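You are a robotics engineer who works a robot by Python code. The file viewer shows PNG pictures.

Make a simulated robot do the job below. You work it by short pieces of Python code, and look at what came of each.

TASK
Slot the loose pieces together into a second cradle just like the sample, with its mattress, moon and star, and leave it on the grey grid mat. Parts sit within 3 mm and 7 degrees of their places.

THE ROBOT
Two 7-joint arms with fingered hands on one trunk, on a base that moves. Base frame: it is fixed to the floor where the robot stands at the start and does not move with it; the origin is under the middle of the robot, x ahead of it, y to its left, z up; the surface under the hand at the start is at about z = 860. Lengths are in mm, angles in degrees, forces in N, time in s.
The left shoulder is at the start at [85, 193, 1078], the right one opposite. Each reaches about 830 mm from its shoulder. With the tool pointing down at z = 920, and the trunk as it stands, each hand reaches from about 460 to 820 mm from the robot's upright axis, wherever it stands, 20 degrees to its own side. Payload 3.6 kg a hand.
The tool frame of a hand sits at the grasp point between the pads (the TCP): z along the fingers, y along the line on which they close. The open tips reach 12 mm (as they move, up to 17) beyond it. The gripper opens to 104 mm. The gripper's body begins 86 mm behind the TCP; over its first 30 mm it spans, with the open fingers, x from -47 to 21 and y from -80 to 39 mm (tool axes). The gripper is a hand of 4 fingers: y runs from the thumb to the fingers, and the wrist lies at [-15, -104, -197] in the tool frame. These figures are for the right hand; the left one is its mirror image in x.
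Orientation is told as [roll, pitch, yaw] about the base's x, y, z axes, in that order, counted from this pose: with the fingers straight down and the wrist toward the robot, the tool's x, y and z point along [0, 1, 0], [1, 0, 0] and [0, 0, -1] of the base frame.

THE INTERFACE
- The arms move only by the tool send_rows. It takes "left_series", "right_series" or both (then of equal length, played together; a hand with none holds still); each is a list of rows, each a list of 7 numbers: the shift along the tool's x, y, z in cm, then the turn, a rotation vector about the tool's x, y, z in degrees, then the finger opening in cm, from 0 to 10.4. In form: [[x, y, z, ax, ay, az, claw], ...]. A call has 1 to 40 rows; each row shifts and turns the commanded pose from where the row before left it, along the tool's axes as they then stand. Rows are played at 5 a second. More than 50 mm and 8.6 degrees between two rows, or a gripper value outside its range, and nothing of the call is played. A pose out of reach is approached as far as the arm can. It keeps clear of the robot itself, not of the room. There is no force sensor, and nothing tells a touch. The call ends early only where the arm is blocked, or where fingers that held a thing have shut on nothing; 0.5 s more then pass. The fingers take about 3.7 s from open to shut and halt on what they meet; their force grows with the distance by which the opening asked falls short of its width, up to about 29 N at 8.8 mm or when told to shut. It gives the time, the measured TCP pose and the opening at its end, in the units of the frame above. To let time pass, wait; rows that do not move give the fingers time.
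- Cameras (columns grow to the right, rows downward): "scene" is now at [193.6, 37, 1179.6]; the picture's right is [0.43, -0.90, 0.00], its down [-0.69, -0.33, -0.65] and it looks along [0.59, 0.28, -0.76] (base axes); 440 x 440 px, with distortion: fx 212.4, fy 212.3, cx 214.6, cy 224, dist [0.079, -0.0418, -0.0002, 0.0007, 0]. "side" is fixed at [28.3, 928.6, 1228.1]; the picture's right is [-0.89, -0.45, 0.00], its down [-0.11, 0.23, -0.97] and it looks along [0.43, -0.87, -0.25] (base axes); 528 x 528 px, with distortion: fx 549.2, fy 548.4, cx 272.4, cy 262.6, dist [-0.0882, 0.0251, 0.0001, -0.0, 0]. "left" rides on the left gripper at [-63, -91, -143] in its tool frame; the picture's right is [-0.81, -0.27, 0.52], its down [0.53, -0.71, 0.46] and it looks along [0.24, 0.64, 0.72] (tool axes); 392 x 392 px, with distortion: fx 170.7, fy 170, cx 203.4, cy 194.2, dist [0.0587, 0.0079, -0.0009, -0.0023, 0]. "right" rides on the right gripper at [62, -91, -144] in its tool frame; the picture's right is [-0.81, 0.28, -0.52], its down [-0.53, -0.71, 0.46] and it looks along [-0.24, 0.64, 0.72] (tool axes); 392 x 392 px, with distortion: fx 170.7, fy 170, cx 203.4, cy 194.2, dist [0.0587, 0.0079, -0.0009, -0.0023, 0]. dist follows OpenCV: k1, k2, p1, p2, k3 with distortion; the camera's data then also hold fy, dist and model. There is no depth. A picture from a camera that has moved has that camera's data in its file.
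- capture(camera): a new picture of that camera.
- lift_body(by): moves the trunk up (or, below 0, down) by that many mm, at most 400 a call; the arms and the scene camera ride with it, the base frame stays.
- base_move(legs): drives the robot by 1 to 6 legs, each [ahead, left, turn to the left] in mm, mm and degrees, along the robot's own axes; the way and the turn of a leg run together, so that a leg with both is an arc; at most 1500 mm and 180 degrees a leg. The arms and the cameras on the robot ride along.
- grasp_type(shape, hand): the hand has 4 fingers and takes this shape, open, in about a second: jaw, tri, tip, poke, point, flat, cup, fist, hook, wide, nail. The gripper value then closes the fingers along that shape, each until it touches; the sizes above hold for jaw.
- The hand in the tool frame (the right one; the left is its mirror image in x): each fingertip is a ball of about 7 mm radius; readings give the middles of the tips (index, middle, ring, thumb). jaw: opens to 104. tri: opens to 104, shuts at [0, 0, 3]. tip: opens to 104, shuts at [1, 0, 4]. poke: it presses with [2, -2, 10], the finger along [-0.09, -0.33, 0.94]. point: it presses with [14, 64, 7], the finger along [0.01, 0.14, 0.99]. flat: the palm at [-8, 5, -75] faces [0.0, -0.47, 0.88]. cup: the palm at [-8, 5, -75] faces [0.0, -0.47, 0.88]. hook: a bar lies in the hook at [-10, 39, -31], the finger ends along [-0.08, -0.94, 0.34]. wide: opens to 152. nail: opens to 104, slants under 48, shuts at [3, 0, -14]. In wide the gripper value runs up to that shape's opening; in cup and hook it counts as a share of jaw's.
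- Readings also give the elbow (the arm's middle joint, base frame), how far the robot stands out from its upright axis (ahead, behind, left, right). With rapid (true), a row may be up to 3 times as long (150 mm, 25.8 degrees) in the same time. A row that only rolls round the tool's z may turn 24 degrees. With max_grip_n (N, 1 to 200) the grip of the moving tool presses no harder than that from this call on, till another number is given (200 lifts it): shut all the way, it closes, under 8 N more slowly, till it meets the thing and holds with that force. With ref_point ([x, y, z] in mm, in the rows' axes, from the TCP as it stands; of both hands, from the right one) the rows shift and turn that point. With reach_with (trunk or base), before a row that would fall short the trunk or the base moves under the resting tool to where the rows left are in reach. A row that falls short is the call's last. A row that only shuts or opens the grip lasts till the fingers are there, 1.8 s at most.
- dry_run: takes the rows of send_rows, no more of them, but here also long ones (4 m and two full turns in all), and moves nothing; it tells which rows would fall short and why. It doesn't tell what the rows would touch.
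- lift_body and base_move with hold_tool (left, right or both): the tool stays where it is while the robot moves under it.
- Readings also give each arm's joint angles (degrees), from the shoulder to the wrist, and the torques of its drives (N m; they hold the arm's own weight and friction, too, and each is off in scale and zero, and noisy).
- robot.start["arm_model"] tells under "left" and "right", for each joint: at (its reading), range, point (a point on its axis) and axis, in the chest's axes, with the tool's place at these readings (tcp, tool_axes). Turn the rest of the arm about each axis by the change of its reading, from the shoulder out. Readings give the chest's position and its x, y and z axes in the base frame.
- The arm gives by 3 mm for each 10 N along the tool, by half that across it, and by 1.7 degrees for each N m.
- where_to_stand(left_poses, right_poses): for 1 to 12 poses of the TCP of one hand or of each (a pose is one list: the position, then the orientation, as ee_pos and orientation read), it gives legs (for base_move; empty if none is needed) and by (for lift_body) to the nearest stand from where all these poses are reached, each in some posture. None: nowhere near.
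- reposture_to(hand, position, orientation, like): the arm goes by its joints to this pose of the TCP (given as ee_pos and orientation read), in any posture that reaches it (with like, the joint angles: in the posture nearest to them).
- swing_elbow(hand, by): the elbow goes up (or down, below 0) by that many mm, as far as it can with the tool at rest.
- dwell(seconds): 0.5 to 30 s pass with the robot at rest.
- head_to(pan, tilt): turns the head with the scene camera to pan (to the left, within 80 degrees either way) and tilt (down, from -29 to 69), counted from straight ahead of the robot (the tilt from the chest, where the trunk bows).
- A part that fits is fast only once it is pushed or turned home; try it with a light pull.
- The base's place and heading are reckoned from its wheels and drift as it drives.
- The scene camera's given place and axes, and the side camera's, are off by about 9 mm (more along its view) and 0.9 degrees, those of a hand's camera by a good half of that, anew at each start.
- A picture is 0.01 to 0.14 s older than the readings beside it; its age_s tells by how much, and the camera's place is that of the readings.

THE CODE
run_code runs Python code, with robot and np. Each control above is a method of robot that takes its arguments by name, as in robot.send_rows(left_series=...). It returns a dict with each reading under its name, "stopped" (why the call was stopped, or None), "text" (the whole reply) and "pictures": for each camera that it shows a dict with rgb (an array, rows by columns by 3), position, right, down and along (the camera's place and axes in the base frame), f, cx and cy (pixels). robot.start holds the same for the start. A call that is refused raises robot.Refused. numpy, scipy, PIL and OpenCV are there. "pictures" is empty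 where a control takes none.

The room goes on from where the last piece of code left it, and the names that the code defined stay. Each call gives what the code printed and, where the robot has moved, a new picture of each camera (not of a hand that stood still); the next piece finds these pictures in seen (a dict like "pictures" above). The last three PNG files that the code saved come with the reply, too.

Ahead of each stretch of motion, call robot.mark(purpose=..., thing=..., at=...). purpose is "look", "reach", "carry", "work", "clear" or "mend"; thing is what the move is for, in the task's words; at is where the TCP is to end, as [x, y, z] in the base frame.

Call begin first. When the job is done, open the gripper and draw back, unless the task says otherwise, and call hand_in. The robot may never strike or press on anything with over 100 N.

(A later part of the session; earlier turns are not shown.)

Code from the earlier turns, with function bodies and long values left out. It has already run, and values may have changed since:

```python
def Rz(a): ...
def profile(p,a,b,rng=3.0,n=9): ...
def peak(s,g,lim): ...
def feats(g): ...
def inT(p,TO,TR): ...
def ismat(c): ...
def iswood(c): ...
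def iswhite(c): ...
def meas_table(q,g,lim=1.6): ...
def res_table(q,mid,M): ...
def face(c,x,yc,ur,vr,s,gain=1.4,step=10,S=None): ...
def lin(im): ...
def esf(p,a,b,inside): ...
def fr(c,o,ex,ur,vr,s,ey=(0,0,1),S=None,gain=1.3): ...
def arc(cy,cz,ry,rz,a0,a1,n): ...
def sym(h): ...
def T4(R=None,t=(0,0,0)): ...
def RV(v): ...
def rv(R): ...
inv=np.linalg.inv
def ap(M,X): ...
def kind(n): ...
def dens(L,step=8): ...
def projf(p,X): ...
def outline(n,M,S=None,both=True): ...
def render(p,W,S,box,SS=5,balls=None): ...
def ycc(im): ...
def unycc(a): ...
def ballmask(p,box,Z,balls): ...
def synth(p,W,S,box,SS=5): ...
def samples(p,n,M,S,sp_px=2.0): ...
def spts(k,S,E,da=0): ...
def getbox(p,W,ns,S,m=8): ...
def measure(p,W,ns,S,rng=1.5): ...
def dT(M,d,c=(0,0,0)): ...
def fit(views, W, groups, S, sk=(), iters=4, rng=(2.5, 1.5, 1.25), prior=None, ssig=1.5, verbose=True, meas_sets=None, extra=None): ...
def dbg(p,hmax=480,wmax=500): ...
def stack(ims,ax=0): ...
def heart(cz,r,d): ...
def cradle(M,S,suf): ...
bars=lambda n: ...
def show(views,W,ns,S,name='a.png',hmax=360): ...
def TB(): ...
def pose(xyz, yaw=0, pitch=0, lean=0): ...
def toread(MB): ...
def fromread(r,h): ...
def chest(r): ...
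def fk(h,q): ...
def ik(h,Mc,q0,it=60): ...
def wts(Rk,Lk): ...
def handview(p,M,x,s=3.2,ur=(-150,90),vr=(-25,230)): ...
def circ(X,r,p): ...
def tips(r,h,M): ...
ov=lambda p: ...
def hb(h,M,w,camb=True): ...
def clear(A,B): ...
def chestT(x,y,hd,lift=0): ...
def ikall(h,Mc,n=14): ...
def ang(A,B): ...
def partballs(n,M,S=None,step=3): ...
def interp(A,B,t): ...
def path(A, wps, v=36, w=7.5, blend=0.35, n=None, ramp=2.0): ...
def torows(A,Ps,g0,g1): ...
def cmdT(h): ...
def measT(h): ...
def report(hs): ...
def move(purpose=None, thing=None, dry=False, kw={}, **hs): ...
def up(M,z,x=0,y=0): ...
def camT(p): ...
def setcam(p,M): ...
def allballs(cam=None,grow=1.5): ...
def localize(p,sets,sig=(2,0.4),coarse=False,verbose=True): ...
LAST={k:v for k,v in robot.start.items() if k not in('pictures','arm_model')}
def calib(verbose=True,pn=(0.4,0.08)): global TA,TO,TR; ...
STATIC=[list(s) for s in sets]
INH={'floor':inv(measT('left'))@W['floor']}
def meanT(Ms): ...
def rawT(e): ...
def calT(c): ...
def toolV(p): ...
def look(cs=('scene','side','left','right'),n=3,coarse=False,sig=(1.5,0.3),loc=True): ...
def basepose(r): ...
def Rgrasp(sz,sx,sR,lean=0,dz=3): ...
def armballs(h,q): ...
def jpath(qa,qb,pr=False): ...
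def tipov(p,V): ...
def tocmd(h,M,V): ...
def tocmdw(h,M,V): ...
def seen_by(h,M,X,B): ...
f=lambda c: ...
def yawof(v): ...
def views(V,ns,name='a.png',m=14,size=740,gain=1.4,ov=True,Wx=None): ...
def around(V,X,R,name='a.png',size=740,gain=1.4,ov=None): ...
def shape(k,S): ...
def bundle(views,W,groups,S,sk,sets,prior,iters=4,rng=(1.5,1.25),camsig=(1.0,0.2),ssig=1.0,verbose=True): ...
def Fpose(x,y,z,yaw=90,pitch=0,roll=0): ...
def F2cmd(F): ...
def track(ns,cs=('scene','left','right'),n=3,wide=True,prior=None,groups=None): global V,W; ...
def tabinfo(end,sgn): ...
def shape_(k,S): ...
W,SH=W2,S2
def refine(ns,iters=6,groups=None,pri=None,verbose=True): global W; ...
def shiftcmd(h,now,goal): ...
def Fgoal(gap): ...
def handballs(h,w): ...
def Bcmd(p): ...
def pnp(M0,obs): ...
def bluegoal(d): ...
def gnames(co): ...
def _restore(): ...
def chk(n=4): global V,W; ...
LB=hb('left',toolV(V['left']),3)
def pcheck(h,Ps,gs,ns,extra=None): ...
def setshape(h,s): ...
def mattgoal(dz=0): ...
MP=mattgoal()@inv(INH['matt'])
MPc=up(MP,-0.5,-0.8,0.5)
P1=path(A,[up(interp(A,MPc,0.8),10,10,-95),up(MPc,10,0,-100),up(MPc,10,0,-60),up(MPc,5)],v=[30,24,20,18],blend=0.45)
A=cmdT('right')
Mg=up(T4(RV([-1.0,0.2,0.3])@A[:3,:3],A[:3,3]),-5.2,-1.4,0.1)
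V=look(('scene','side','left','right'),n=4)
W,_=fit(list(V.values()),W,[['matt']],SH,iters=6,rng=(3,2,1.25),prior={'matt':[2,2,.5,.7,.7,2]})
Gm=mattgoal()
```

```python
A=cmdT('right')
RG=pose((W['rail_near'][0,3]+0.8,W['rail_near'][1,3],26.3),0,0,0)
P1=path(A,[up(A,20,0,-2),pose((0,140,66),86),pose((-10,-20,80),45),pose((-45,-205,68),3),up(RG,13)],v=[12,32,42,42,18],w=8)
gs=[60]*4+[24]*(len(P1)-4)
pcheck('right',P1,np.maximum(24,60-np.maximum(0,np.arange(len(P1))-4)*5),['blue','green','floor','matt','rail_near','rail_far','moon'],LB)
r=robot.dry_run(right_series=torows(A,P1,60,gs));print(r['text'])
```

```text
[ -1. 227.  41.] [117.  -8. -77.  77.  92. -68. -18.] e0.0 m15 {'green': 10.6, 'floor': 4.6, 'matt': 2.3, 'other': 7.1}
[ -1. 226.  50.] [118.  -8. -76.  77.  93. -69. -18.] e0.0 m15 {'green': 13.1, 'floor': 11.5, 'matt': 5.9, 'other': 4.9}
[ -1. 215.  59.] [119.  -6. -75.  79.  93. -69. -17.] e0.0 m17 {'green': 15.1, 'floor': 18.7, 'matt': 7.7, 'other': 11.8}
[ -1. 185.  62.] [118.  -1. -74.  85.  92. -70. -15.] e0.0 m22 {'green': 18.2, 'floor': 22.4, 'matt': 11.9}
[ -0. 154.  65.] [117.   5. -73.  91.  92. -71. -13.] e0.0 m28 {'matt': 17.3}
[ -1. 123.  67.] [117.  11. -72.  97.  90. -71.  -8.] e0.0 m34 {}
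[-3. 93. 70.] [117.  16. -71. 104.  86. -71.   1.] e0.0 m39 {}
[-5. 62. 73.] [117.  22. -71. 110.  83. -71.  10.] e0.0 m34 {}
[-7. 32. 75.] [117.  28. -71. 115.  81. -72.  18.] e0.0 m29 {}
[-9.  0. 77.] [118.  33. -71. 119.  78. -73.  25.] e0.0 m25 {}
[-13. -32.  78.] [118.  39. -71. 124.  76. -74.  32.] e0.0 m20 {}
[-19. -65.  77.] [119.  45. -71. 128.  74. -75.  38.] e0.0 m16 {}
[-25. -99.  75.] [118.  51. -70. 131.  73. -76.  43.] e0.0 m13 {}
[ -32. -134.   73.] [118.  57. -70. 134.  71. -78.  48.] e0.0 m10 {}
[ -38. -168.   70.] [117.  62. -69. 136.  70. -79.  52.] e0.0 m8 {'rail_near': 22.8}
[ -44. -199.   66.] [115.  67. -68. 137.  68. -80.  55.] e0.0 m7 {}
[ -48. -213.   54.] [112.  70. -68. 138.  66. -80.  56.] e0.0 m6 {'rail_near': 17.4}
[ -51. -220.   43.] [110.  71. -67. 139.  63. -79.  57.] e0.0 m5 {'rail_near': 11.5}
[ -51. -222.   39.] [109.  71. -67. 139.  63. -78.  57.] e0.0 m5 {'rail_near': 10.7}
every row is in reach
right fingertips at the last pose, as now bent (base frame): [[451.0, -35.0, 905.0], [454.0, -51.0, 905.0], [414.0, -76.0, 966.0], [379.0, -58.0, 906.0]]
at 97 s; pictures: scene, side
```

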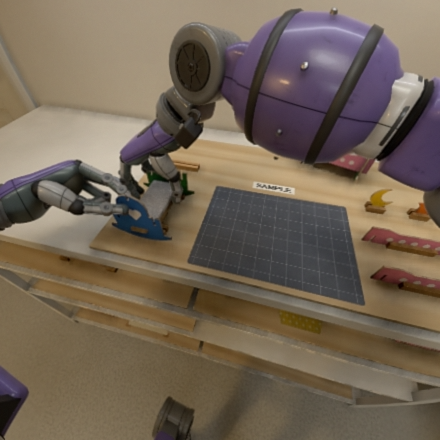

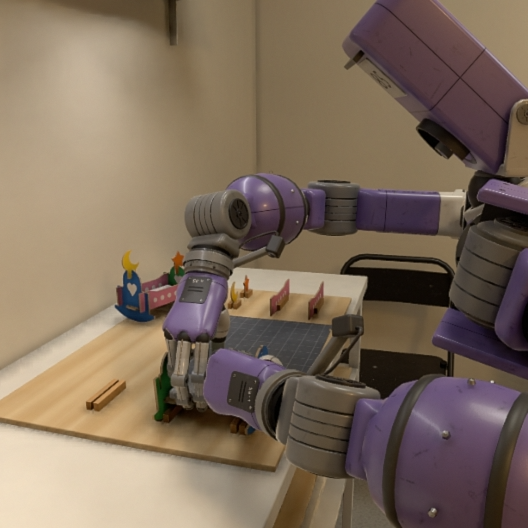

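```python
P1=path(A,[up(A,20,1,-2),pose((0,140,66),86),pose((-10,-20,80),45),pose((-44,-195,70),4),up(RG,23)],v=[12,32,42,42,20],w=8)
gs=[60]*4+[22]*(len(P1)-4)
r=move('reach','side rail',right=(P1,gs))
V=look(('scene','side','left','right'),n=4)
refine(['rail_near','matt','blue','green','floor'],pri={'matt':[1,1,.5,.5,.5,1],'floor':[.5,.5,.5,.4,.4,.4]})
print(LAST['right_fingertips']);tp=tips(LAST,'right',toolV(V['right']));print('in rail',ap(inv(W['rail_near']),tp))
views(V,['rail_near'],'a.png',m=25,gain=1.4)
```

```text
rows 19 t 101.1 stopped None
right at [ -49.94 -222.92   49.41] meas-cmd [ 1.49 -0.86  0.11] [0.1  0.   0.25] grip 20.5 q [139.  72. -98. 138.  66. -70.  60.]
 loc scene 236 1960 d [ 0.56 -0.04 -0.23  0.02 -0.04  0.01] sd [0.1  0.1  0.07 0.01 0.01 0.01] med 0.17
 loc left 131 1270 d [ 0.37 -1.13 -1.23 -0.15 -0.09 -0.07] sd [0.13 0.15 0.12 0.02 0.01 0.01] med 0.15
   tool by sight [-70.27 238.65  78.75] - cmd [-0.82  0.16  1.23] [ 0.29  0.04 -0.03]
 loc right 119 1568 d [-0.25 -0.34 -0.17 -0.08  0.   -0.01] sd [0.08 0.06 0.05 0.01 0.02 0.01] med 0.16
   tool by sight [ -50.07 -222.62   49.49] - cmd [ 1.36 -0.57  0.19] [0.07 0.06 0.22]
   [('scene', 236, 562, 0.07), ('side', 107, 372, 0.13), ('left', 131, 217, 0.1), ('right', 119, 129, 0.09)] last 0.14
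   rail_near t [ -52.22 -221.85   -0.59] rv [ 0.35 -0.33  0.13] d [ 0.01  0.21 -0.1   0.03 -0.24  0.07] sd [0.1  0.1  0.2  0.2  0.21 0.08]
   matt t [-11.9  225.12  33.53] rv [ 69.37 -70.2   69.43] d [-0.89 -0.3   0.25 -0.95 -0.08  0.27] sd [0.17 0.16 0.2  0.23 0.31 0.25]
   blue t [-72.4  225.54   1.13] rv [-0.1   0.72 -1.65] d [-0.74 -0.04 -0.11 -0.    0.43  0.01] sd [0.1  0.18 0.11 0.15 0.08 0.09]
   green t [ 47.52 224.28   0.35] rv [0.04 0.41 0.03] d [ 0.4  -0.34 -0.17  0.1  -2.55  0.04] sd [0.15 0.17 0.09 0.16 0.15 0.11]
   floor t [-11.52 225.44  26.42] rv [ 69.5  -69.3   68.34] d [-0.18  0.12  0.03 -0.01  0.05  0.18] sd [0.26 0.2  0.17 0.36 0.21 0.22]
[[8.7, 18.1, 3.6], [-8.2, 17.5, 4.0], [-24.6, -7.3, -55.5], [-0.3, -18.3, 2.2]]
in rail [[ 20.47   8.25  46.24]
 [ 19.89  -8.65  45.92]
 [ -4.46 -24.82 105.67]
 [-15.91  -0.8   47.94]]
at 101 s; pictures: scene, right, side, a.png
```

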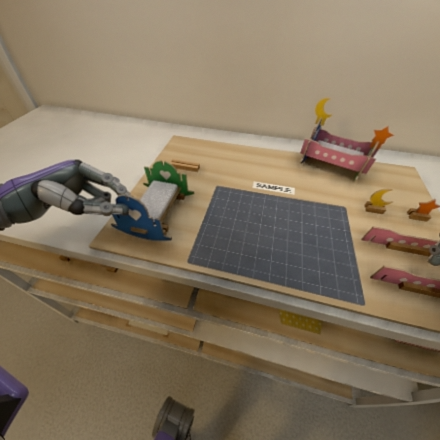

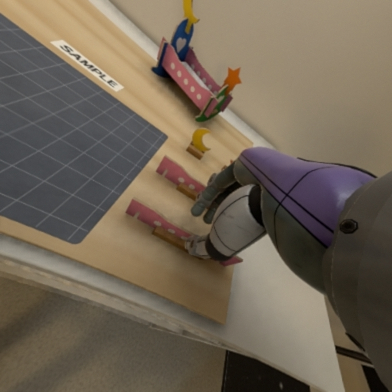

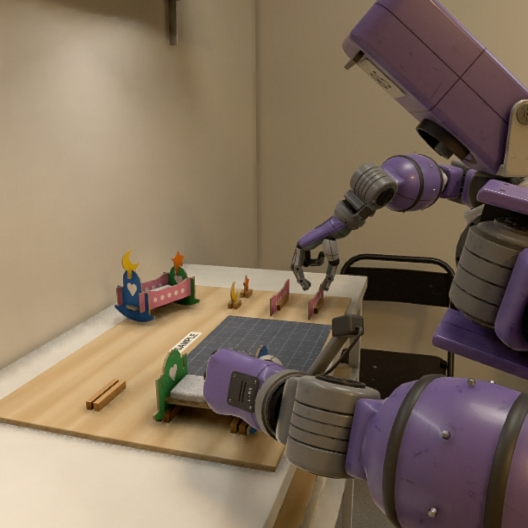

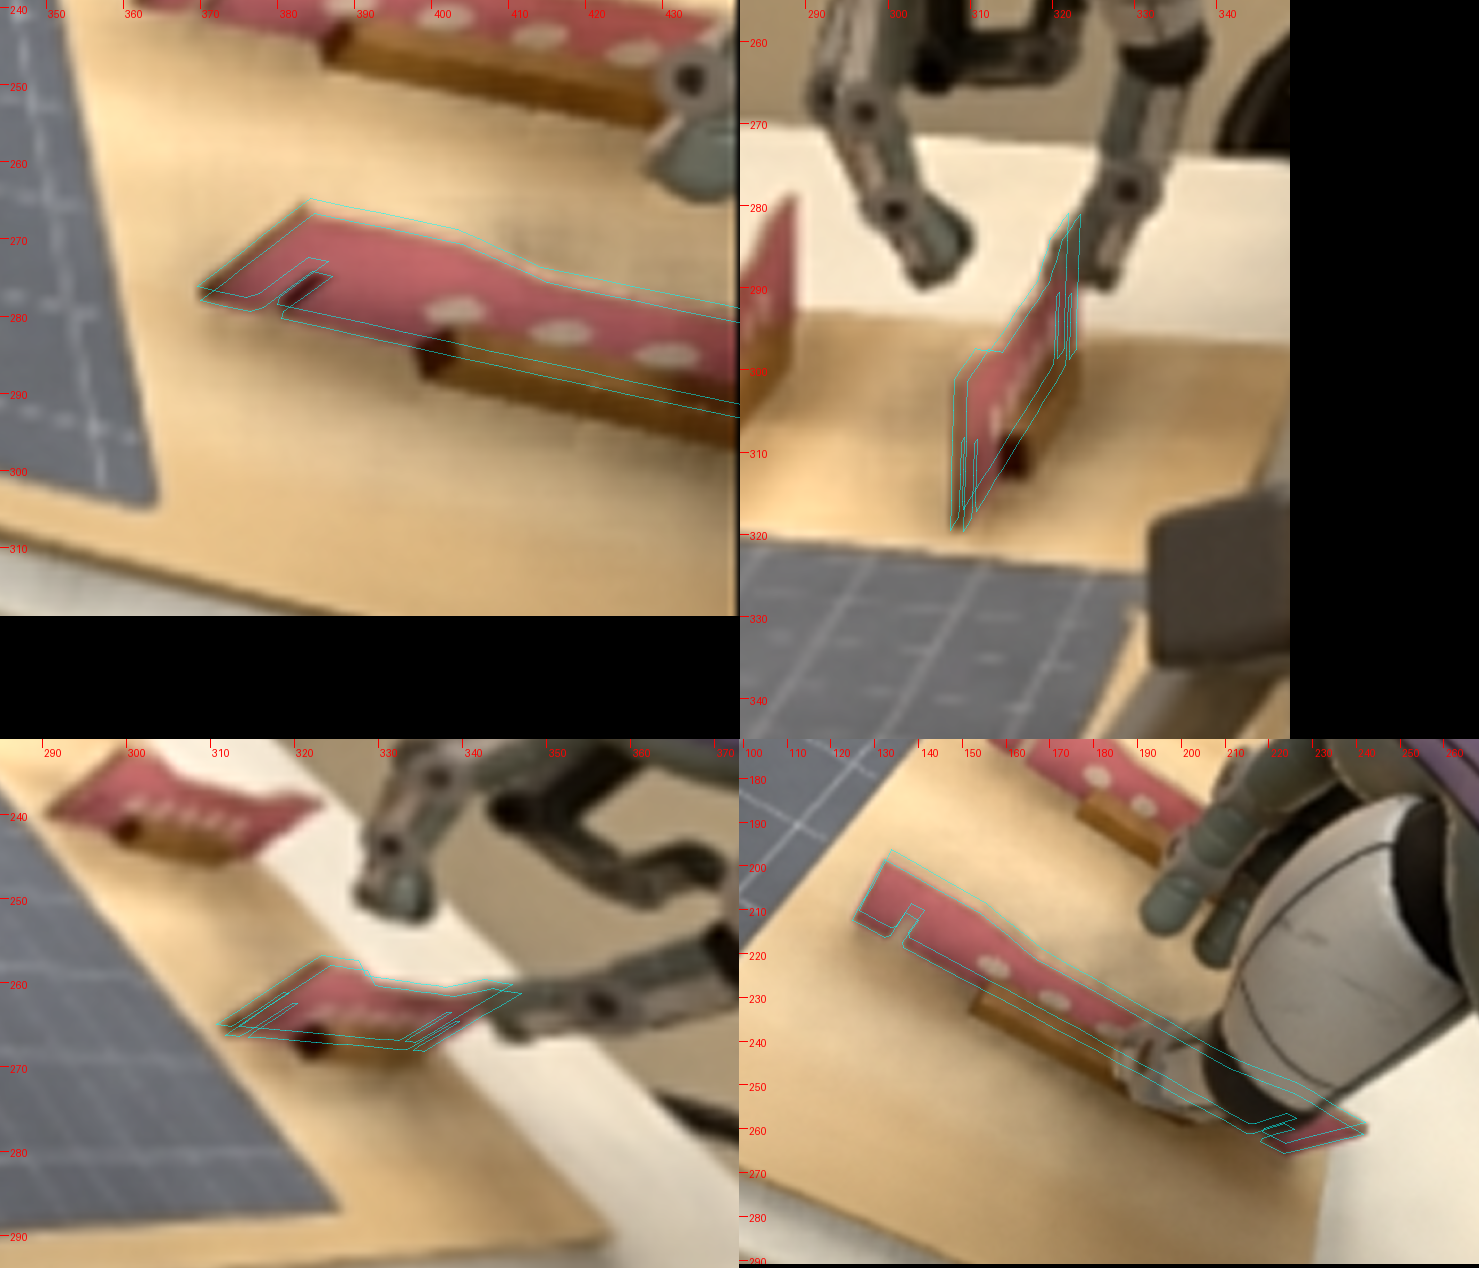

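```python
RG=W['rail_near']@pose((0.7,0,26.6),0,4,0)
Mg=tocmdw('right',RG,V);A=cmdT('right')
P1=path(A,[up(Mg,-0.6,-0.3)],n=4)
pcheck('right',P1,20,['rail_near','bar_rail_nearn','bar_rail_nearf'])
print(robot.dry_run(right_series=torows(A,P1,22,22))['text'])
```

```text
[ -52. -222.   46.] [111.  72. -68. 139.  64. -78.  57.] e0.0 m5 {'rail_near': 12.6, 'bar_rail_nearn': 24.6, 'bar_rail_nearf': 24.0}
[ -52. -222.   37.] [106.  73. -66. 141.  60. -77.  58.] e0.0 m3 {'rail_near': 8.7, 'bar_rail_nearn': 15.8, 'bar_rail_nearf': 15.7}
[ -53. -222.   28.] [103.  74. -65. 142.  56. -75.  59.] e0.0 m2 {'rail_near': 7.8, 'bar_rail_nearn': 7.9, 'bar_rail_nearf': 7.7}
[ -53. -221.   25.] [101.  74. -64. 143.  54. -74.  59.] e0.0 m1 {'rail_near': 7.5, 'bar_rail_nearn': 5.7, 'bar_rail_nearf': 5.2}
every row is in reach
right fingertips at the last pose, as now bent (base frame): [[431.0, -38.0, 892.0], [434.0, -55.0, 892.0], [408.0, -77.0, 950.0], [396.0, -54.0, 890.0]]
at 101 s; pictures: scene, side
```

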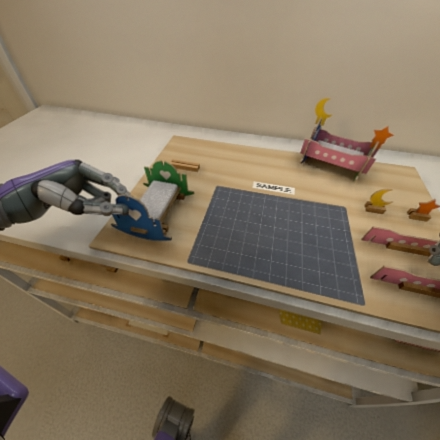

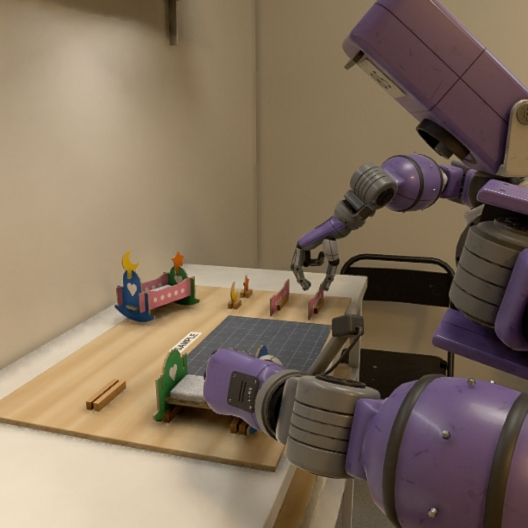

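```python
RG=W['rail_near']@pose((0.7,0,26.6),0,3.3,0)
Mg=up(tocmdw('right',RG,V),-0.6,-0.3)
r=move('reach','side rail',right=(path(A,[Mg],n=4),16))
r=move('reach','side rail',right=([Mg],0),kw=dict(max_grip_n=6))
for s in STATIC:
    if 'rail_near' in s: s.remove('rail_near')
V=look(('scene','side','right'),n=4)
refine(['rail_near'])
print(LAST['right_fingertips']);tp=tips(LAST,'right',toolV(V['right']));print('in rail',ap(inv(W['rail_near']),tp))
views(V,['rail_near'],'a.png',m=15,gain=1.4)
```

```text
rows 4 t 102.6 stopped None
right at [ -50.51 -222.2    24.91] meas-cmd [ 2.79 -0.74 -0.37] [ 0.14 -0.09 -0.04] grip 16.6 q [ 135.   75. -100.  142.   56.  -67.   65.]
rows 1 t 104.1 stopped None
right at [ -50.22 -222.25   25.01] meas-cmd [ 3.09 -0.8  -0.27] [ 0.14 -0.09 -0.04] grip 0.2 q [ 135.   75. -100.  142.   56.  -67.   65.]
 loc scene 236 1821 d [ 0.51  0.05 -0.2   0.03 -0.04  0.01] sd [0.1  0.1  0.08 0.01 0.01 0.01] med 0.17
 loc right 112 1432 d [ 0.05 -0.24 -0.85 -0.04 -0.05  0.01] sd [0.07 0.05 0.04 0.01 0.01 0.01] med 0.18
   tool by sight [ -50.77 -221.88   25.6 ] - cmd [ 2.54 -0.43  0.32] [ 0.17 -0.04 -0.05]
   [('scene', 236, 108, 0.05), ('side', 106, 47, 0.14), ('right', 112, 121, 0.07)] last 0.05
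   rail_near t [ -52.37 -222.21    0.34] rv [-0.26 -0.81 -0.5 ] d [-0.15 -0.36  0.93 -0.61 -0.48 -0.63] sd [0.24 0.1  0.32 0.28 0.22 0.21]
[[8.8, 4.5, 4.0], [-8.8, 5.3, 4.5], [-24.9, -7.5, -59.5], [-0.3, -8.3, 3.2]]
in rail [[  6.42   9.1   21.72]
 [  7.36  -8.49  21.06]
 [ -8.62 -25.43  84.12]
 [ -6.34  -0.08  21.75]]
at 104 s; pictures: scene, right, side, a.png
```

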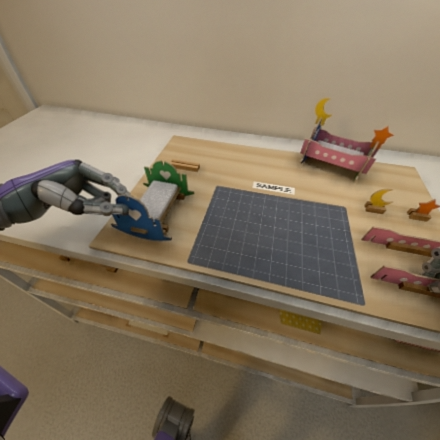

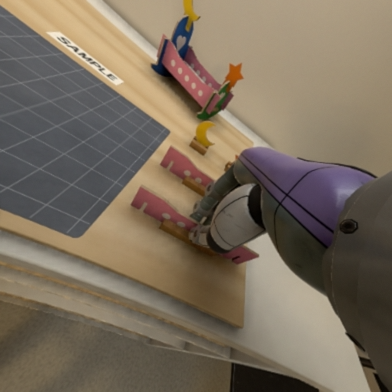

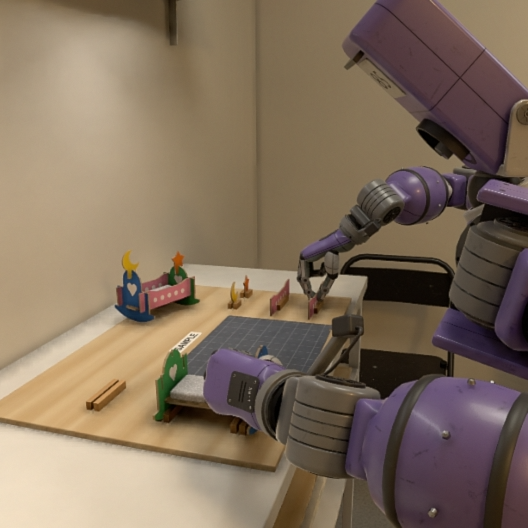

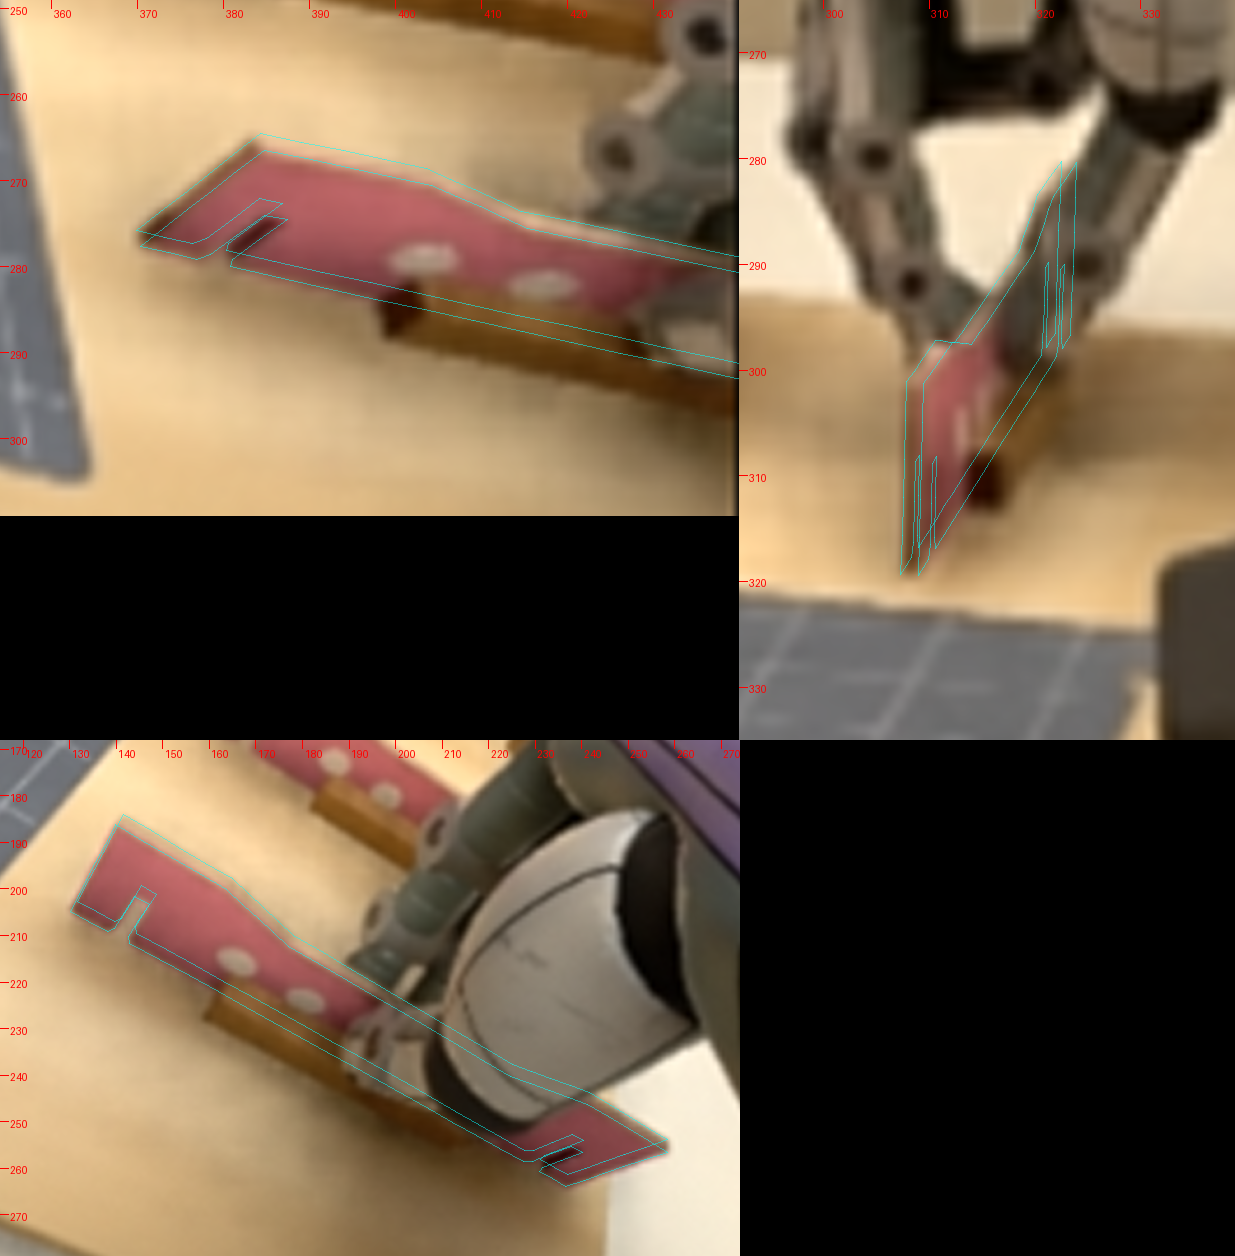

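```python
INH['rail_near']=inv(toolV(V['right']))@W['rail_near']
def railgoal(side,dz=0):
    # rail with its bottom edge at the slot mouths (+dz)
    Sb=ap(W['blue'],[[0,side*SH['sy'],SH['sh']]])[0];Sg=ap(W['green'],[[0,side*SH['sy'],SH['sh']]])[0]
    ey=(Sb-Sg)/np.linalg.norm(Sb-Sg);ez=W['blue'][:3,2]+W['green'][:3,2];ez-=ey*(ez@ey);ez/=np.linalg.norm(ez)
    return T4(np.c_[np.cross(ey,ez),ey,ez],(Sb+Sg)/2+ez*dz)
def railinfo(n,side):
    for e,s in(('blue',1),('green',-1)):
        Rl=inv(W[e])@W[n];m=ap(Rl,[[0,s*SH['ps'],0]])[0]-[0,side*SH['sy'],SH['sh']]
        print('  rail mouth in',e,m,'rail up-axis tilt (x,y)',np.degrees(Rl[:2,2]),'yaw',round(np.degrees(-Rl[0,0]),1))
Mr=up(railgoal(-1,7),0,0,-5)@inv(INH['rail_near']);Mr=up(Mr,-0.8,-1.6,0.7);print(Mr[:3,3])
A=cmdT('right')
P1=path(A,[up(A,18),pose((-40,-195,72),4,1),pose((-14,-20,95),48,2),up(Mr,4,0,-50),Mr],v=[8,22,40,36,20],w=7.5)
pcheck('right',P1,3,['blue','green','rail_far','moon'],LB)
for M in P1:
    B_=partballs('rail_near',M@INH['rail_near'],step=5)
    print([round(float(clear(B_,partballs(n,W[n],step=4))),1) for n in('blue','green','rail_far','bar_rail_nearf','bar_rail_nearn')],round(float(clear(B_,LB)),1))
```

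```text
[-13.85 190.54  93.69]
[ -53. -221.   27.] [106.  74. -69. 142.  56. -74.  60.] e0.0 m2 {}
[ -53. -221.   33.] [104.  74. -65. 142.  57. -75.  59.] e0.0 m2 {}
[ -53. -221.   41.] [105.  73. -64. 142.  59. -76.  59.] e0.0 m2 {}
[ -49. -213.   53.] [109.  71. -66. 141.  62. -78.  58.] e0.0 m3 {}
[ -42. -199.   67.] [114.  67. -68. 138.  66. -80.  56.] e0.0 m6 {}
[ -37. -176.   74.] [117.  63. -68. 137.  69. -80.  54.] e0.0 m7 {}
[ -33. -148.   78.] [118.  59. -69. 135.  70. -78.  50.] e0.0 m9 {}
[ -29. -120.   82.] [118.  55. -69. 133.  72. -77.  45.] e0.0 m11 {}
[-25. -91.  86.] [118.  50. -69. 131.  74. -75.  41.] e0.0 m13 {}
[-21. -63.  89.] [118.  45. -68. 128.  76. -74.  35.] e0.0 m16 {}
[-17. -35.  92.] [118.  41. -68. 125.  78. -73.  29.] e0.0 m19 {}
[-15.  -7.  94.] [118.  36. -68. 121.  81. -72.  23.] e0.0 m23 {}
[-14.  21.  96.] [118.  31. -68. 117.  83. -72.  17.] e0.0 m27 {}
[-14.  48.  96.] [117.  26. -68. 113.  86. -71.  10.] e0.0 m31 {}
[-14.  76.  97.] [117.  21. -68. 108.  89. -71.   3.] e0.0 m36 {}
[-14. 103.  97.] [117.  15. -68. 102.  92. -72.  -5.] e0.0 m38 {}
[-14. 130.  97.] [118.  10. -68.  96.  95. -72. -12.] e0.0 m33 {}
[-14. 152.  97.] [118.   6. -69.  92.  96. -72. -15.] e0.0 m29 {}
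[-14. 172.  95.] [119.   3. -70.  90.  96. -71. -15.] e0.0 m26 {}
[-14. 186.  94.] [119.   0. -71.  88.  95. -70. -14.] e0.0 m23 {}
[-14. 191.  94.] [119.  -0. -71.  87.  95. -70. -14.] e0.0 m23 {}
[317.5, 331.6, 73.7, 3.2, -2.2] 376.9
[317.6, 331.6, 73.7, 3.0, -2.6] 376.2
[317.1, 331.1, 73.5, 4.2, 1.3] 374.9
[309.5, 323.0, 69.6, 13.1, 13.5] 366.1
[296.5, 309.5, 61.0, 27.1, 28.7] 351.7
[275.5, 290.0, 52.8, 35.7, 38.8] 329.7
[249.5, 267.6, 42.5, 43.2, 48.6] 303.3
[224.8, 246.8, 32.3, 56.6, 63.7] 278.0
[201.4, 227.7, 25.1, 76.9, 84.8] 253.8
[179.3, 210.2, 37.1, 103.7, 111.0] 230.6
[158.4, 194.9, 67.1, 133.7, 140.3] 208.6
[138.7, 181.6, 100.5, 165.1, 171.1] 187.6
[120.2, 164.8, 134.9, 197.2, 202.6] 167.5
[102.9, 143.0, 169.7, 229.7, 234.3] 148.4
[85.6, 117.2, 205.0, 262.1, 265.4] 129.8
[67.4, 87.7, 240.7, 292.7, 294.8] 111.6
[48.7, 55.4, 274.7, 319.7, 320.5] 92.2
[29.8, 30.1, 299.5, 341.0, 341.1] 72.4
[11.8, 11.7, 318.5, 359.5, 359.7] 53.5
[3.8, 3.7, 332.5, 373.4, 373.5] 39.3
[3.5, 3.3, 337.2, 378.0, 378.1] 34.5
at 104 s; pictures: none, as the robot has not moved
```

```python
r=move('carry','side rail',right=(P1,0),kw=dict(max_grip_n=6))
def chkrail(n,side,wide=True,others=('blue','green')):
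    global V,W
    V=look(('scene','side','left','right'),n=5)
    W[n]=toolV(V['right'])@INH[n];M0=W[n].copy()
    W,_=fit(list(V.values()),W,[[n]],SH,iters=10 if wide else 5,rng=(5,5,4,3,2,1.25) if wide else(2.5,2,1.25),verbose=False)
    W,_=fit(list(V.values()),W,[[k] for k in others],SH,iters=4,rng=(2.5,2,1.25),verbose=False,prior={k:[1.5,1.5,1,2,2,2] for k in others})
    refine([n]+list(others),iters=6)
    print('vs rigid',W[n][:3,3]-M0[:3,3],rv(W[n]@inv(M0)),'tips',LAST['right_fingertips'])
    INH[n]=inv(toolV(V['right']))@W[n]
    railinfo(n,side)
chkrail('rail_near',-1)
views(V,['rail_near','blue','green'],'a.png',m=8,gain=1.5)
```

```text
rows 21 t 108.7 stopped None
right at [-13.63 191.28  93.41] meas-cmd [ 0.22  0.74 -0.28] [-0.03 -0.19 -0.29] grip 0.2 q [130.   2. -84.  87. 108. -58. -17.]
 loc scene 229 1620 d [ 0.42 -0.08 -0.22  0.   -0.02  0.01] sd [0.11 0.11 0.09 0.01 0.01 0.01] med 0.19
 loc left 98 710 d [ 0.32 -1.39 -1.39 -0.17 -0.1  -0.05] sd [0.15 0.19 0.15 0.02 0.02 0.02] med 0.16
   tool by sight [-70.37 238.78  78.92] - cmd [-0.91  0.29  1.4 ] [ 0.31  0.05 -0.04]
 loc right 52 246 d [ 0.13  0.25  0.05  0.08 -0.02  0.02] sd [0.26 0.32 0.17 0.07 0.04 0.06] med 0.18
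   tool by sight [-13.57 191.36  93.37] - cmd [ 0.28  0.82 -0.32] [ 0.03 -0.14 -0.25]
   [('scene', 230, 264, 0.07), ('side', 58, 333, 0.08), ('left', 99, 242, 0.06), ('right', 52, 206, 0.11)] last 0.02
   rail_near t [-13.13 188.97  67.85] rv [-1.32  0.24 87.42] d [-0.02 -0.06  0.16  0.04 -0.06  0.04] sd [0.06 0.08 0.06 0.16 0.06 0.07]
   blue t [-73.04 225.38   1.27] rv [-0.03  1.12 -0.69] d [-0.22 -0.14  0.21 -0.06  0.14  0.06] sd [0.1  0.21 0.1  0.18 0.08 0.09]
   green t [ 47.38 224.64   0.08] rv [0.   0.66 0.01] d [-0.05  0.16  0.07 -0.02 -0.02 -0.06] sd [0.13 0.19 0.1  0.19 0.14 0.11]
vs rigid [ 0.36 -0.62 -0.13] [-1.01 -0.95 -1.66] tips [[8.8, 4.5, 4.0], [-8.8, 5.3, 4.5], [-24.7, -3.9, -66.1], [-0.3, -8.3, 3.2]]
  rail mouth in blue [-0.91 -1.86  4.45] rail up-axis tilt (x,y) [-1.8   0.96] yaw -1.9
  rail mouth in green [-1.37 -6.47  7.16] rail up-axis tilt (x,y) [-1.33  1.02] yaw -2.6
at 109 s; pictures: scene, right, side, a.png
```

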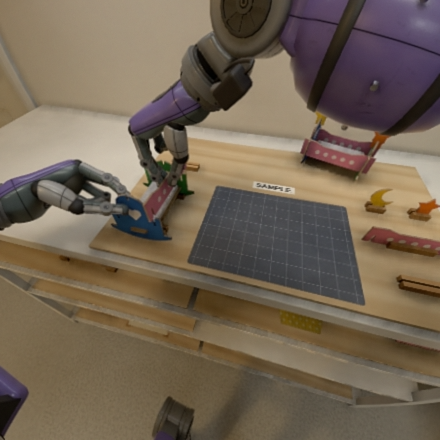

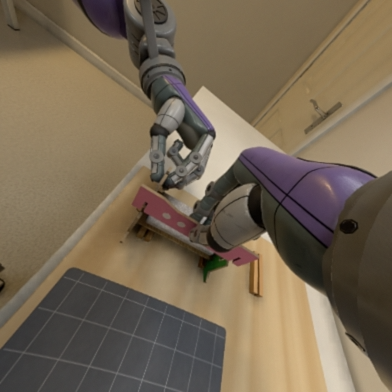

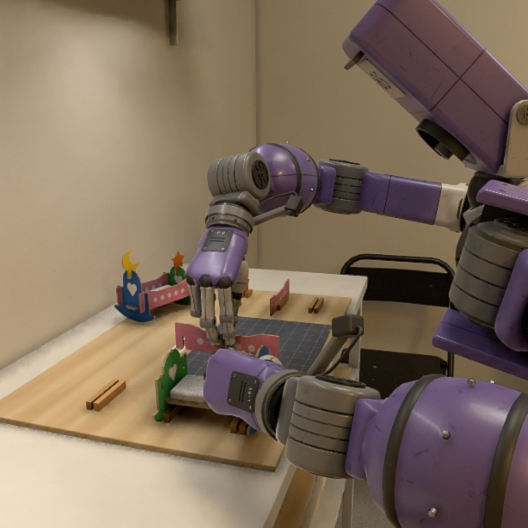

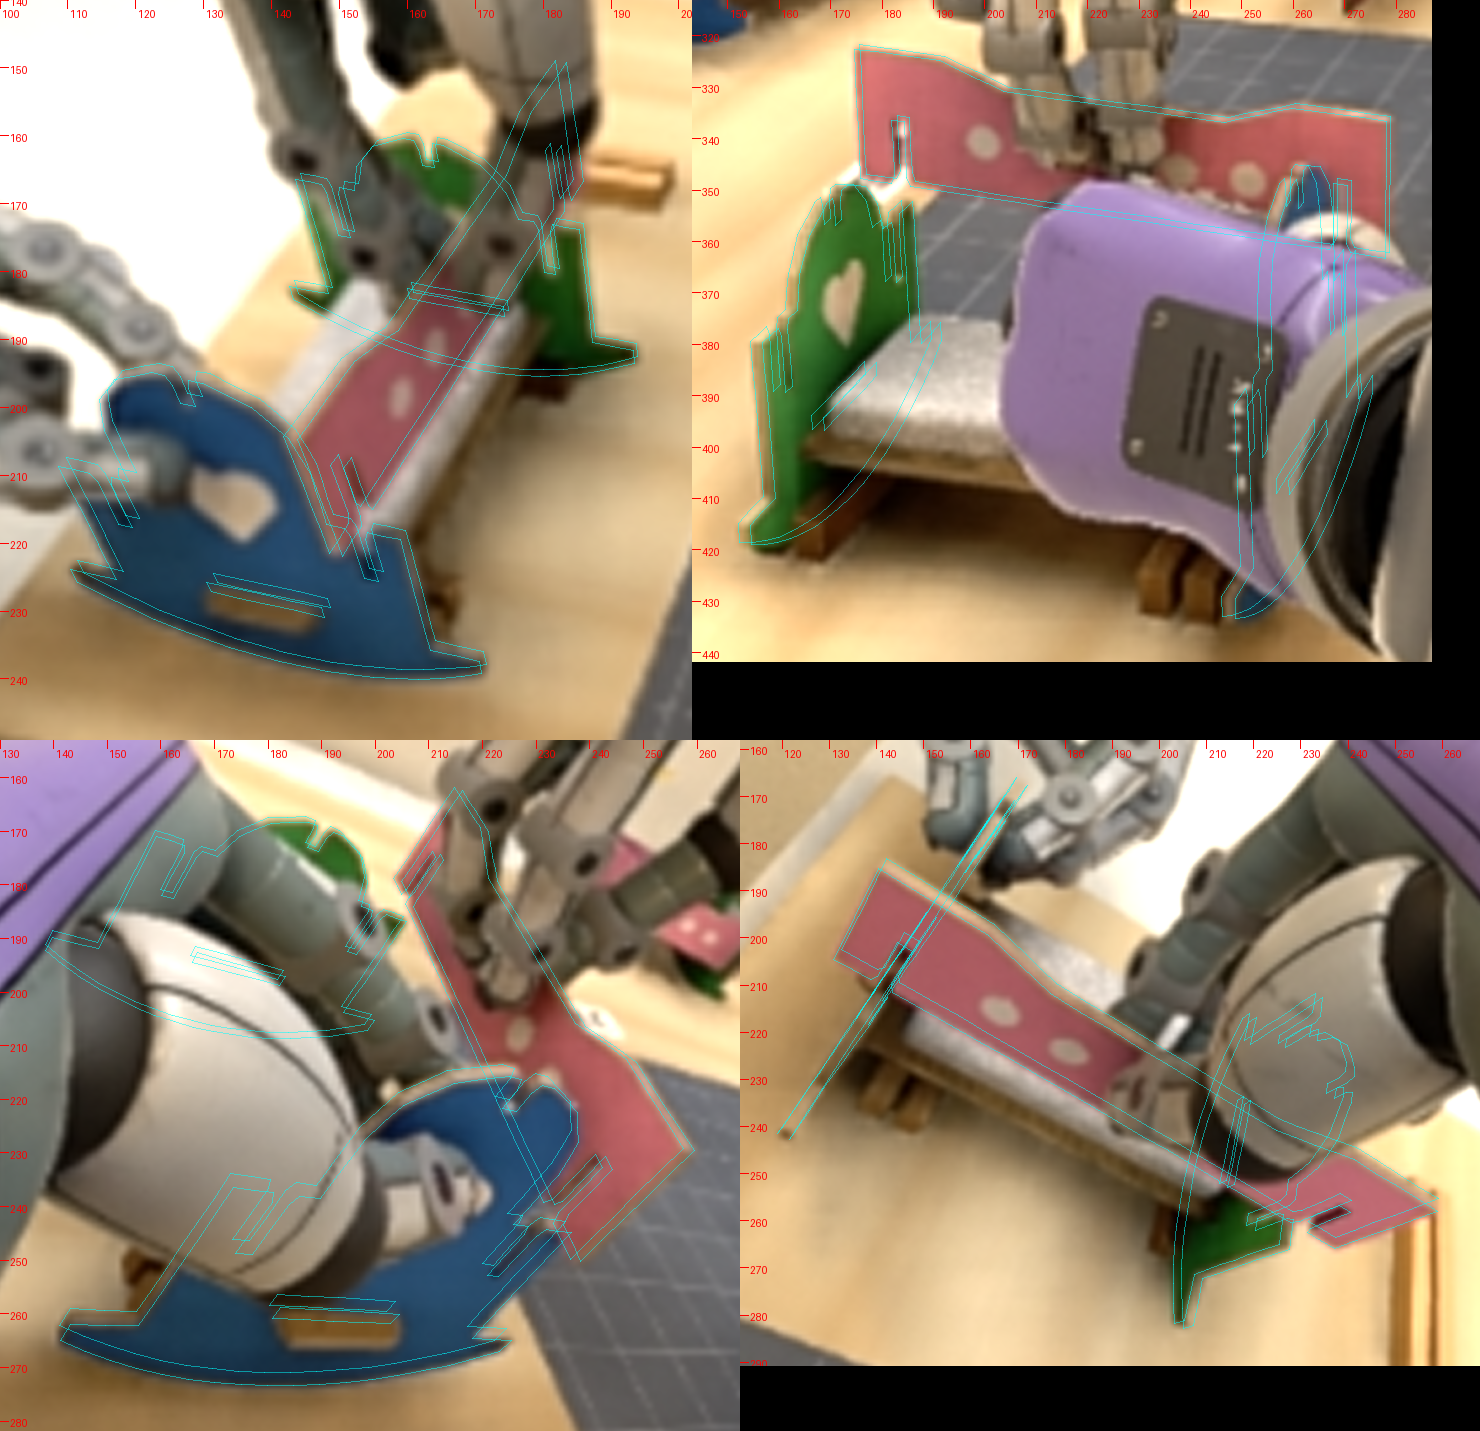

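```python
A=cmdT('right');Mg=shiftcmd('right',W['rail_near'],railgoal(-1,1.8))
r=move('carry','side rail',right=(path(A,[Mg],n=3,ramp=1),0),kw=dict(max_grip_n=6))
chkrail('rail_near',-1,False)
views(V,['rail_near','blue','green'],'a.png',m=8,gain=1.5)
```

```text
rows 3 t 109.5 stopped None
right at [-11.32 194.91  90.01] meas-cmd [0.93 0.68 0.3 ] [-0.03 -0.04 -0.12] grip 0.2 q [128.   1. -83.  84. 110. -60. -21.]
 loc scene 229 1586 d [ 0.44 -0.08 -0.26  0.01 -0.03  0.01] sd [0.11 0.11 0.08 0.01 0.01 0.01] med 0.18
 loc left 101 765 d [ 0.37 -1.27 -1.37 -0.15 -0.1  -0.06] sd [0.14 0.18 0.15 0.02 0.02 0.02] med 0.17
   tool by sight [-70.18 238.77  78.88] - cmd [-0.72  0.28  1.36] [ 0.31  0.04 -0.02]
 loc right 48 266 d [-0.66 -0.1  -0.45  0.01  0.06  0.06] sd [0.24 0.3  0.16 0.07 0.04 0.05] med 0.15
   tool by sight [-11.88 194.56  90.14] - cmd [0.37 0.34 0.43] [ 0.02 -0.04 -0.18]
   [('scene', 230, 271, 0.07), ('side', 57, 322, 0.07), ('left', 101, 228, 0.06), ('right', 48, 234, 0.08)] last 0.02
   rail_near t [-12.81 192.13  64.73] rv [ 0.96  3.03 90.35] d [-0.31 -0.03  0.11  0.02  0.44  0.36] sd [0.06 0.08 0.06 0.16 0.06 0.07]
   blue t [-72.89 225.32   1.14] rv [-0.01  1.17 -0.62] d [-0.02 -0.09  0.11 -0.02  0.01 -0.07] sd [0.09 0.2  0.1  0.17 0.07 0.09]
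   green t [ 47.18 225.     0.25] rv [0.16 0.78 0.1 ] d [-0.16  0.2   0.14  0.11  0.09  0.03] sd [0.13 0.2  0.1  0.2  0.13 0.12]
vs rigid [-0.86 -0.5   0.12] [-1.26  1.86  0.69] tips [[8.8, 4.5, 4.0], [-9.5, 4.5, 4.8], [-24.7, -3.9, -66.1], [-0.3, -8.3, 3.2]]
  rail mouth in blue [-0.85 -1.66  4.89] rail up-axis tilt (x,y) [1.35 1.34] yaw 1.0
  rail mouth in green [-0.94 -0.44  0.55] rail up-axis tilt (x,y) [1.76 1.48] yaw 0.3
at 110 s; pictures: scene, right, side, a.png
```

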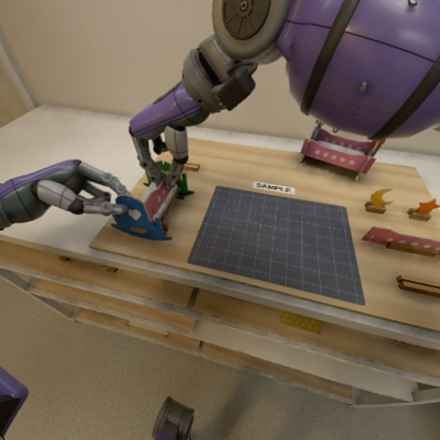

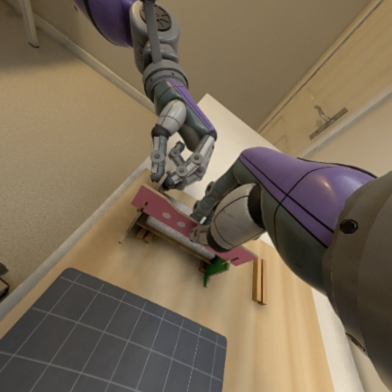

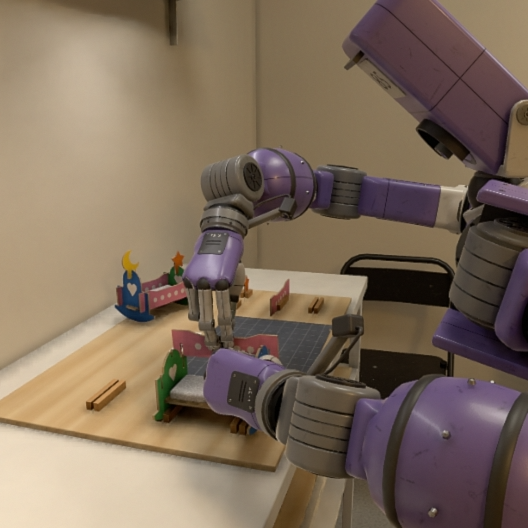

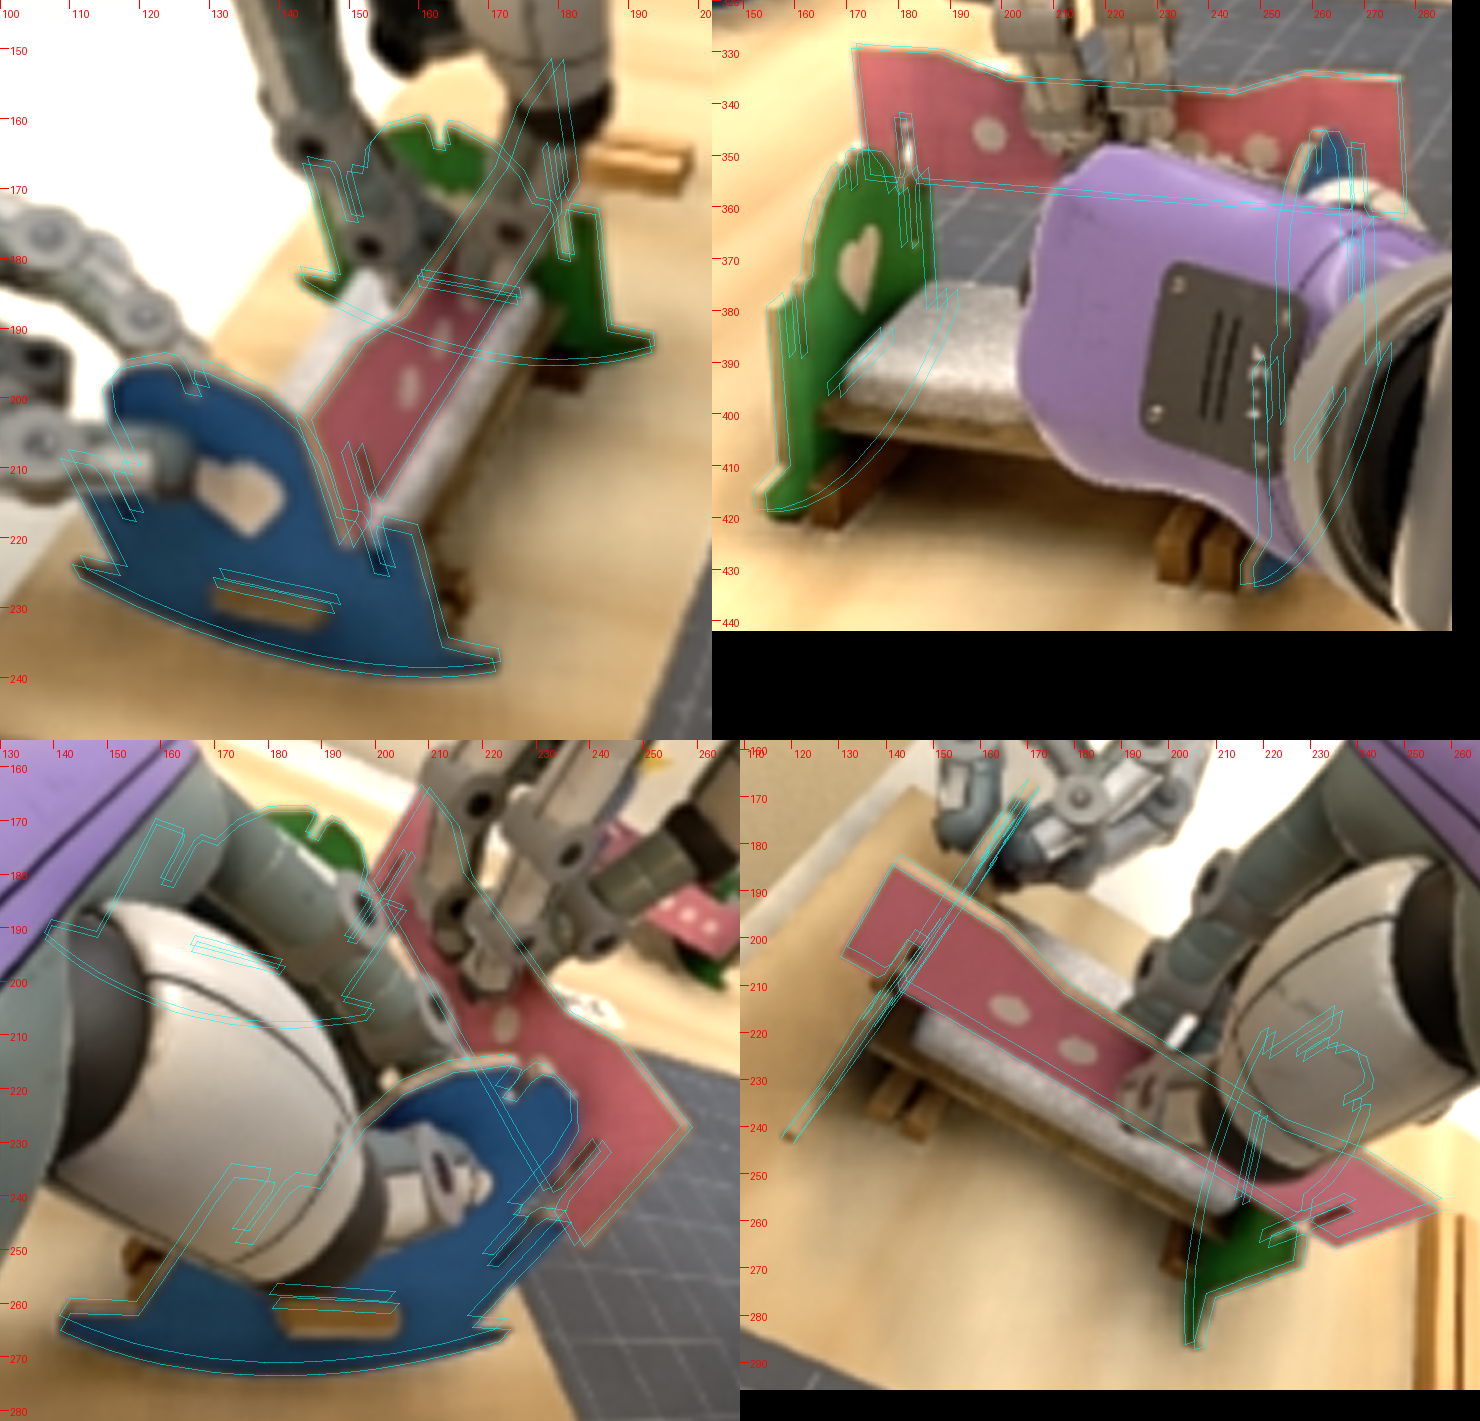

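```python
A=cmdT('right');Mg=shiftcmd('right',W['rail_near'],railgoal(-1,0.9))
print(Mg[:3,3]-A[:3,3],rv(Mg@inv(A)))
r=move('carry','side rail',right=(path(A,[Mg],n=2,ramp=1),0),kw=dict(max_grip_n=6))
chkrail('rail_near',-1,False)
around(V,(-72,195,65),28,'a.png',gain=1.6)
```

```text
[-0.02  0.44 -1.79] [ 1.39 -2.07 -0.61]
rows 2 t 110.2 stopped None
right at [-11.02 194.86  87.51] meas-cmd [ 1.25  0.19 -0.41] [ 0.23 -0.02  0.03] grip 0.2 q [128.   3. -83.  87. 108. -57. -20.]
 loc scene 224 1443 d [ 0.31 -0.09 -0.12  0.01 -0.02  0.01] sd [0.12 0.12 0.09 0.02 0.02 0.01] med 0.19
 loc left 105 752 d [ 0.32 -1.46 -1.55 -0.16 -0.1  -0.05] sd [0.14 0.19 0.15 0.02 0.02 0.02] med 0.16
   tool by sight [-70.44 238.79  79.05] - cmd [-0.98  0.3   1.53] [ 0.31  0.05 -0.03]
 loc right 40 279 d [-1.85 -0.8  -0.08  0.01  0.25 -0.05] sd [0.23 0.28 0.14 0.06 0.04 0.04] med 0.20
   tool by sight [-12.33 195.11  87.42] - cmd [-0.05  0.44 -0.5 ] [ 0.36 -0.21 -0.07]
   [('scene', 225, 274, 0.07), ('side', 58, 310, 0.07), ('left', 106, 216, 0.06), ('right', 46, 230, 0.09)] last 0.02
   rail_near t [-12.45 193.75  62.48] rv [ 1.03  0.55 90.13] d [-0.2   0.21  0.37 -0.48  0.22  0.12] sd [0.06 0.08 0.06 0.16 0.06 0.07]
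   blue t [-73.18 225.43   1.33] rv [-0.04  1.19 -0.67] d [-0.25 -0.06  0.21 -0.07  0.11 -0.12] sd [0.1  0.22 0.1  0.19 0.08 0.1 ]
   green t [ 47.38 224.84   0.22] rv [0.08 0.59 0.11] d [-0.03  0.04  0.1   0.   -0.02  0.02] sd [0.12 0.21 0.1  0.2  0.13 0.12]
vs rigid [-0.31  0.31  0.53] [-0.09  0.67  0.3 ] tips [[8.8, 4.5, 4.0], [-9.5, 4.5, 4.8], [-24.7, -3.9, -66.1], [-0.3, -8.3, 3.2]]
  rail mouth in blue [-0.18  0.04  0.84] rail up-axis tilt (x,y) [-0.17 -0.34] yaw 0.8
  rail mouth in green [-0.52  1.03 -0.11] rail up-axis tilt (x,y) [ 0.42 -0.23] yaw 0.0
at 110 s; pictures: scene, side, a.png
```

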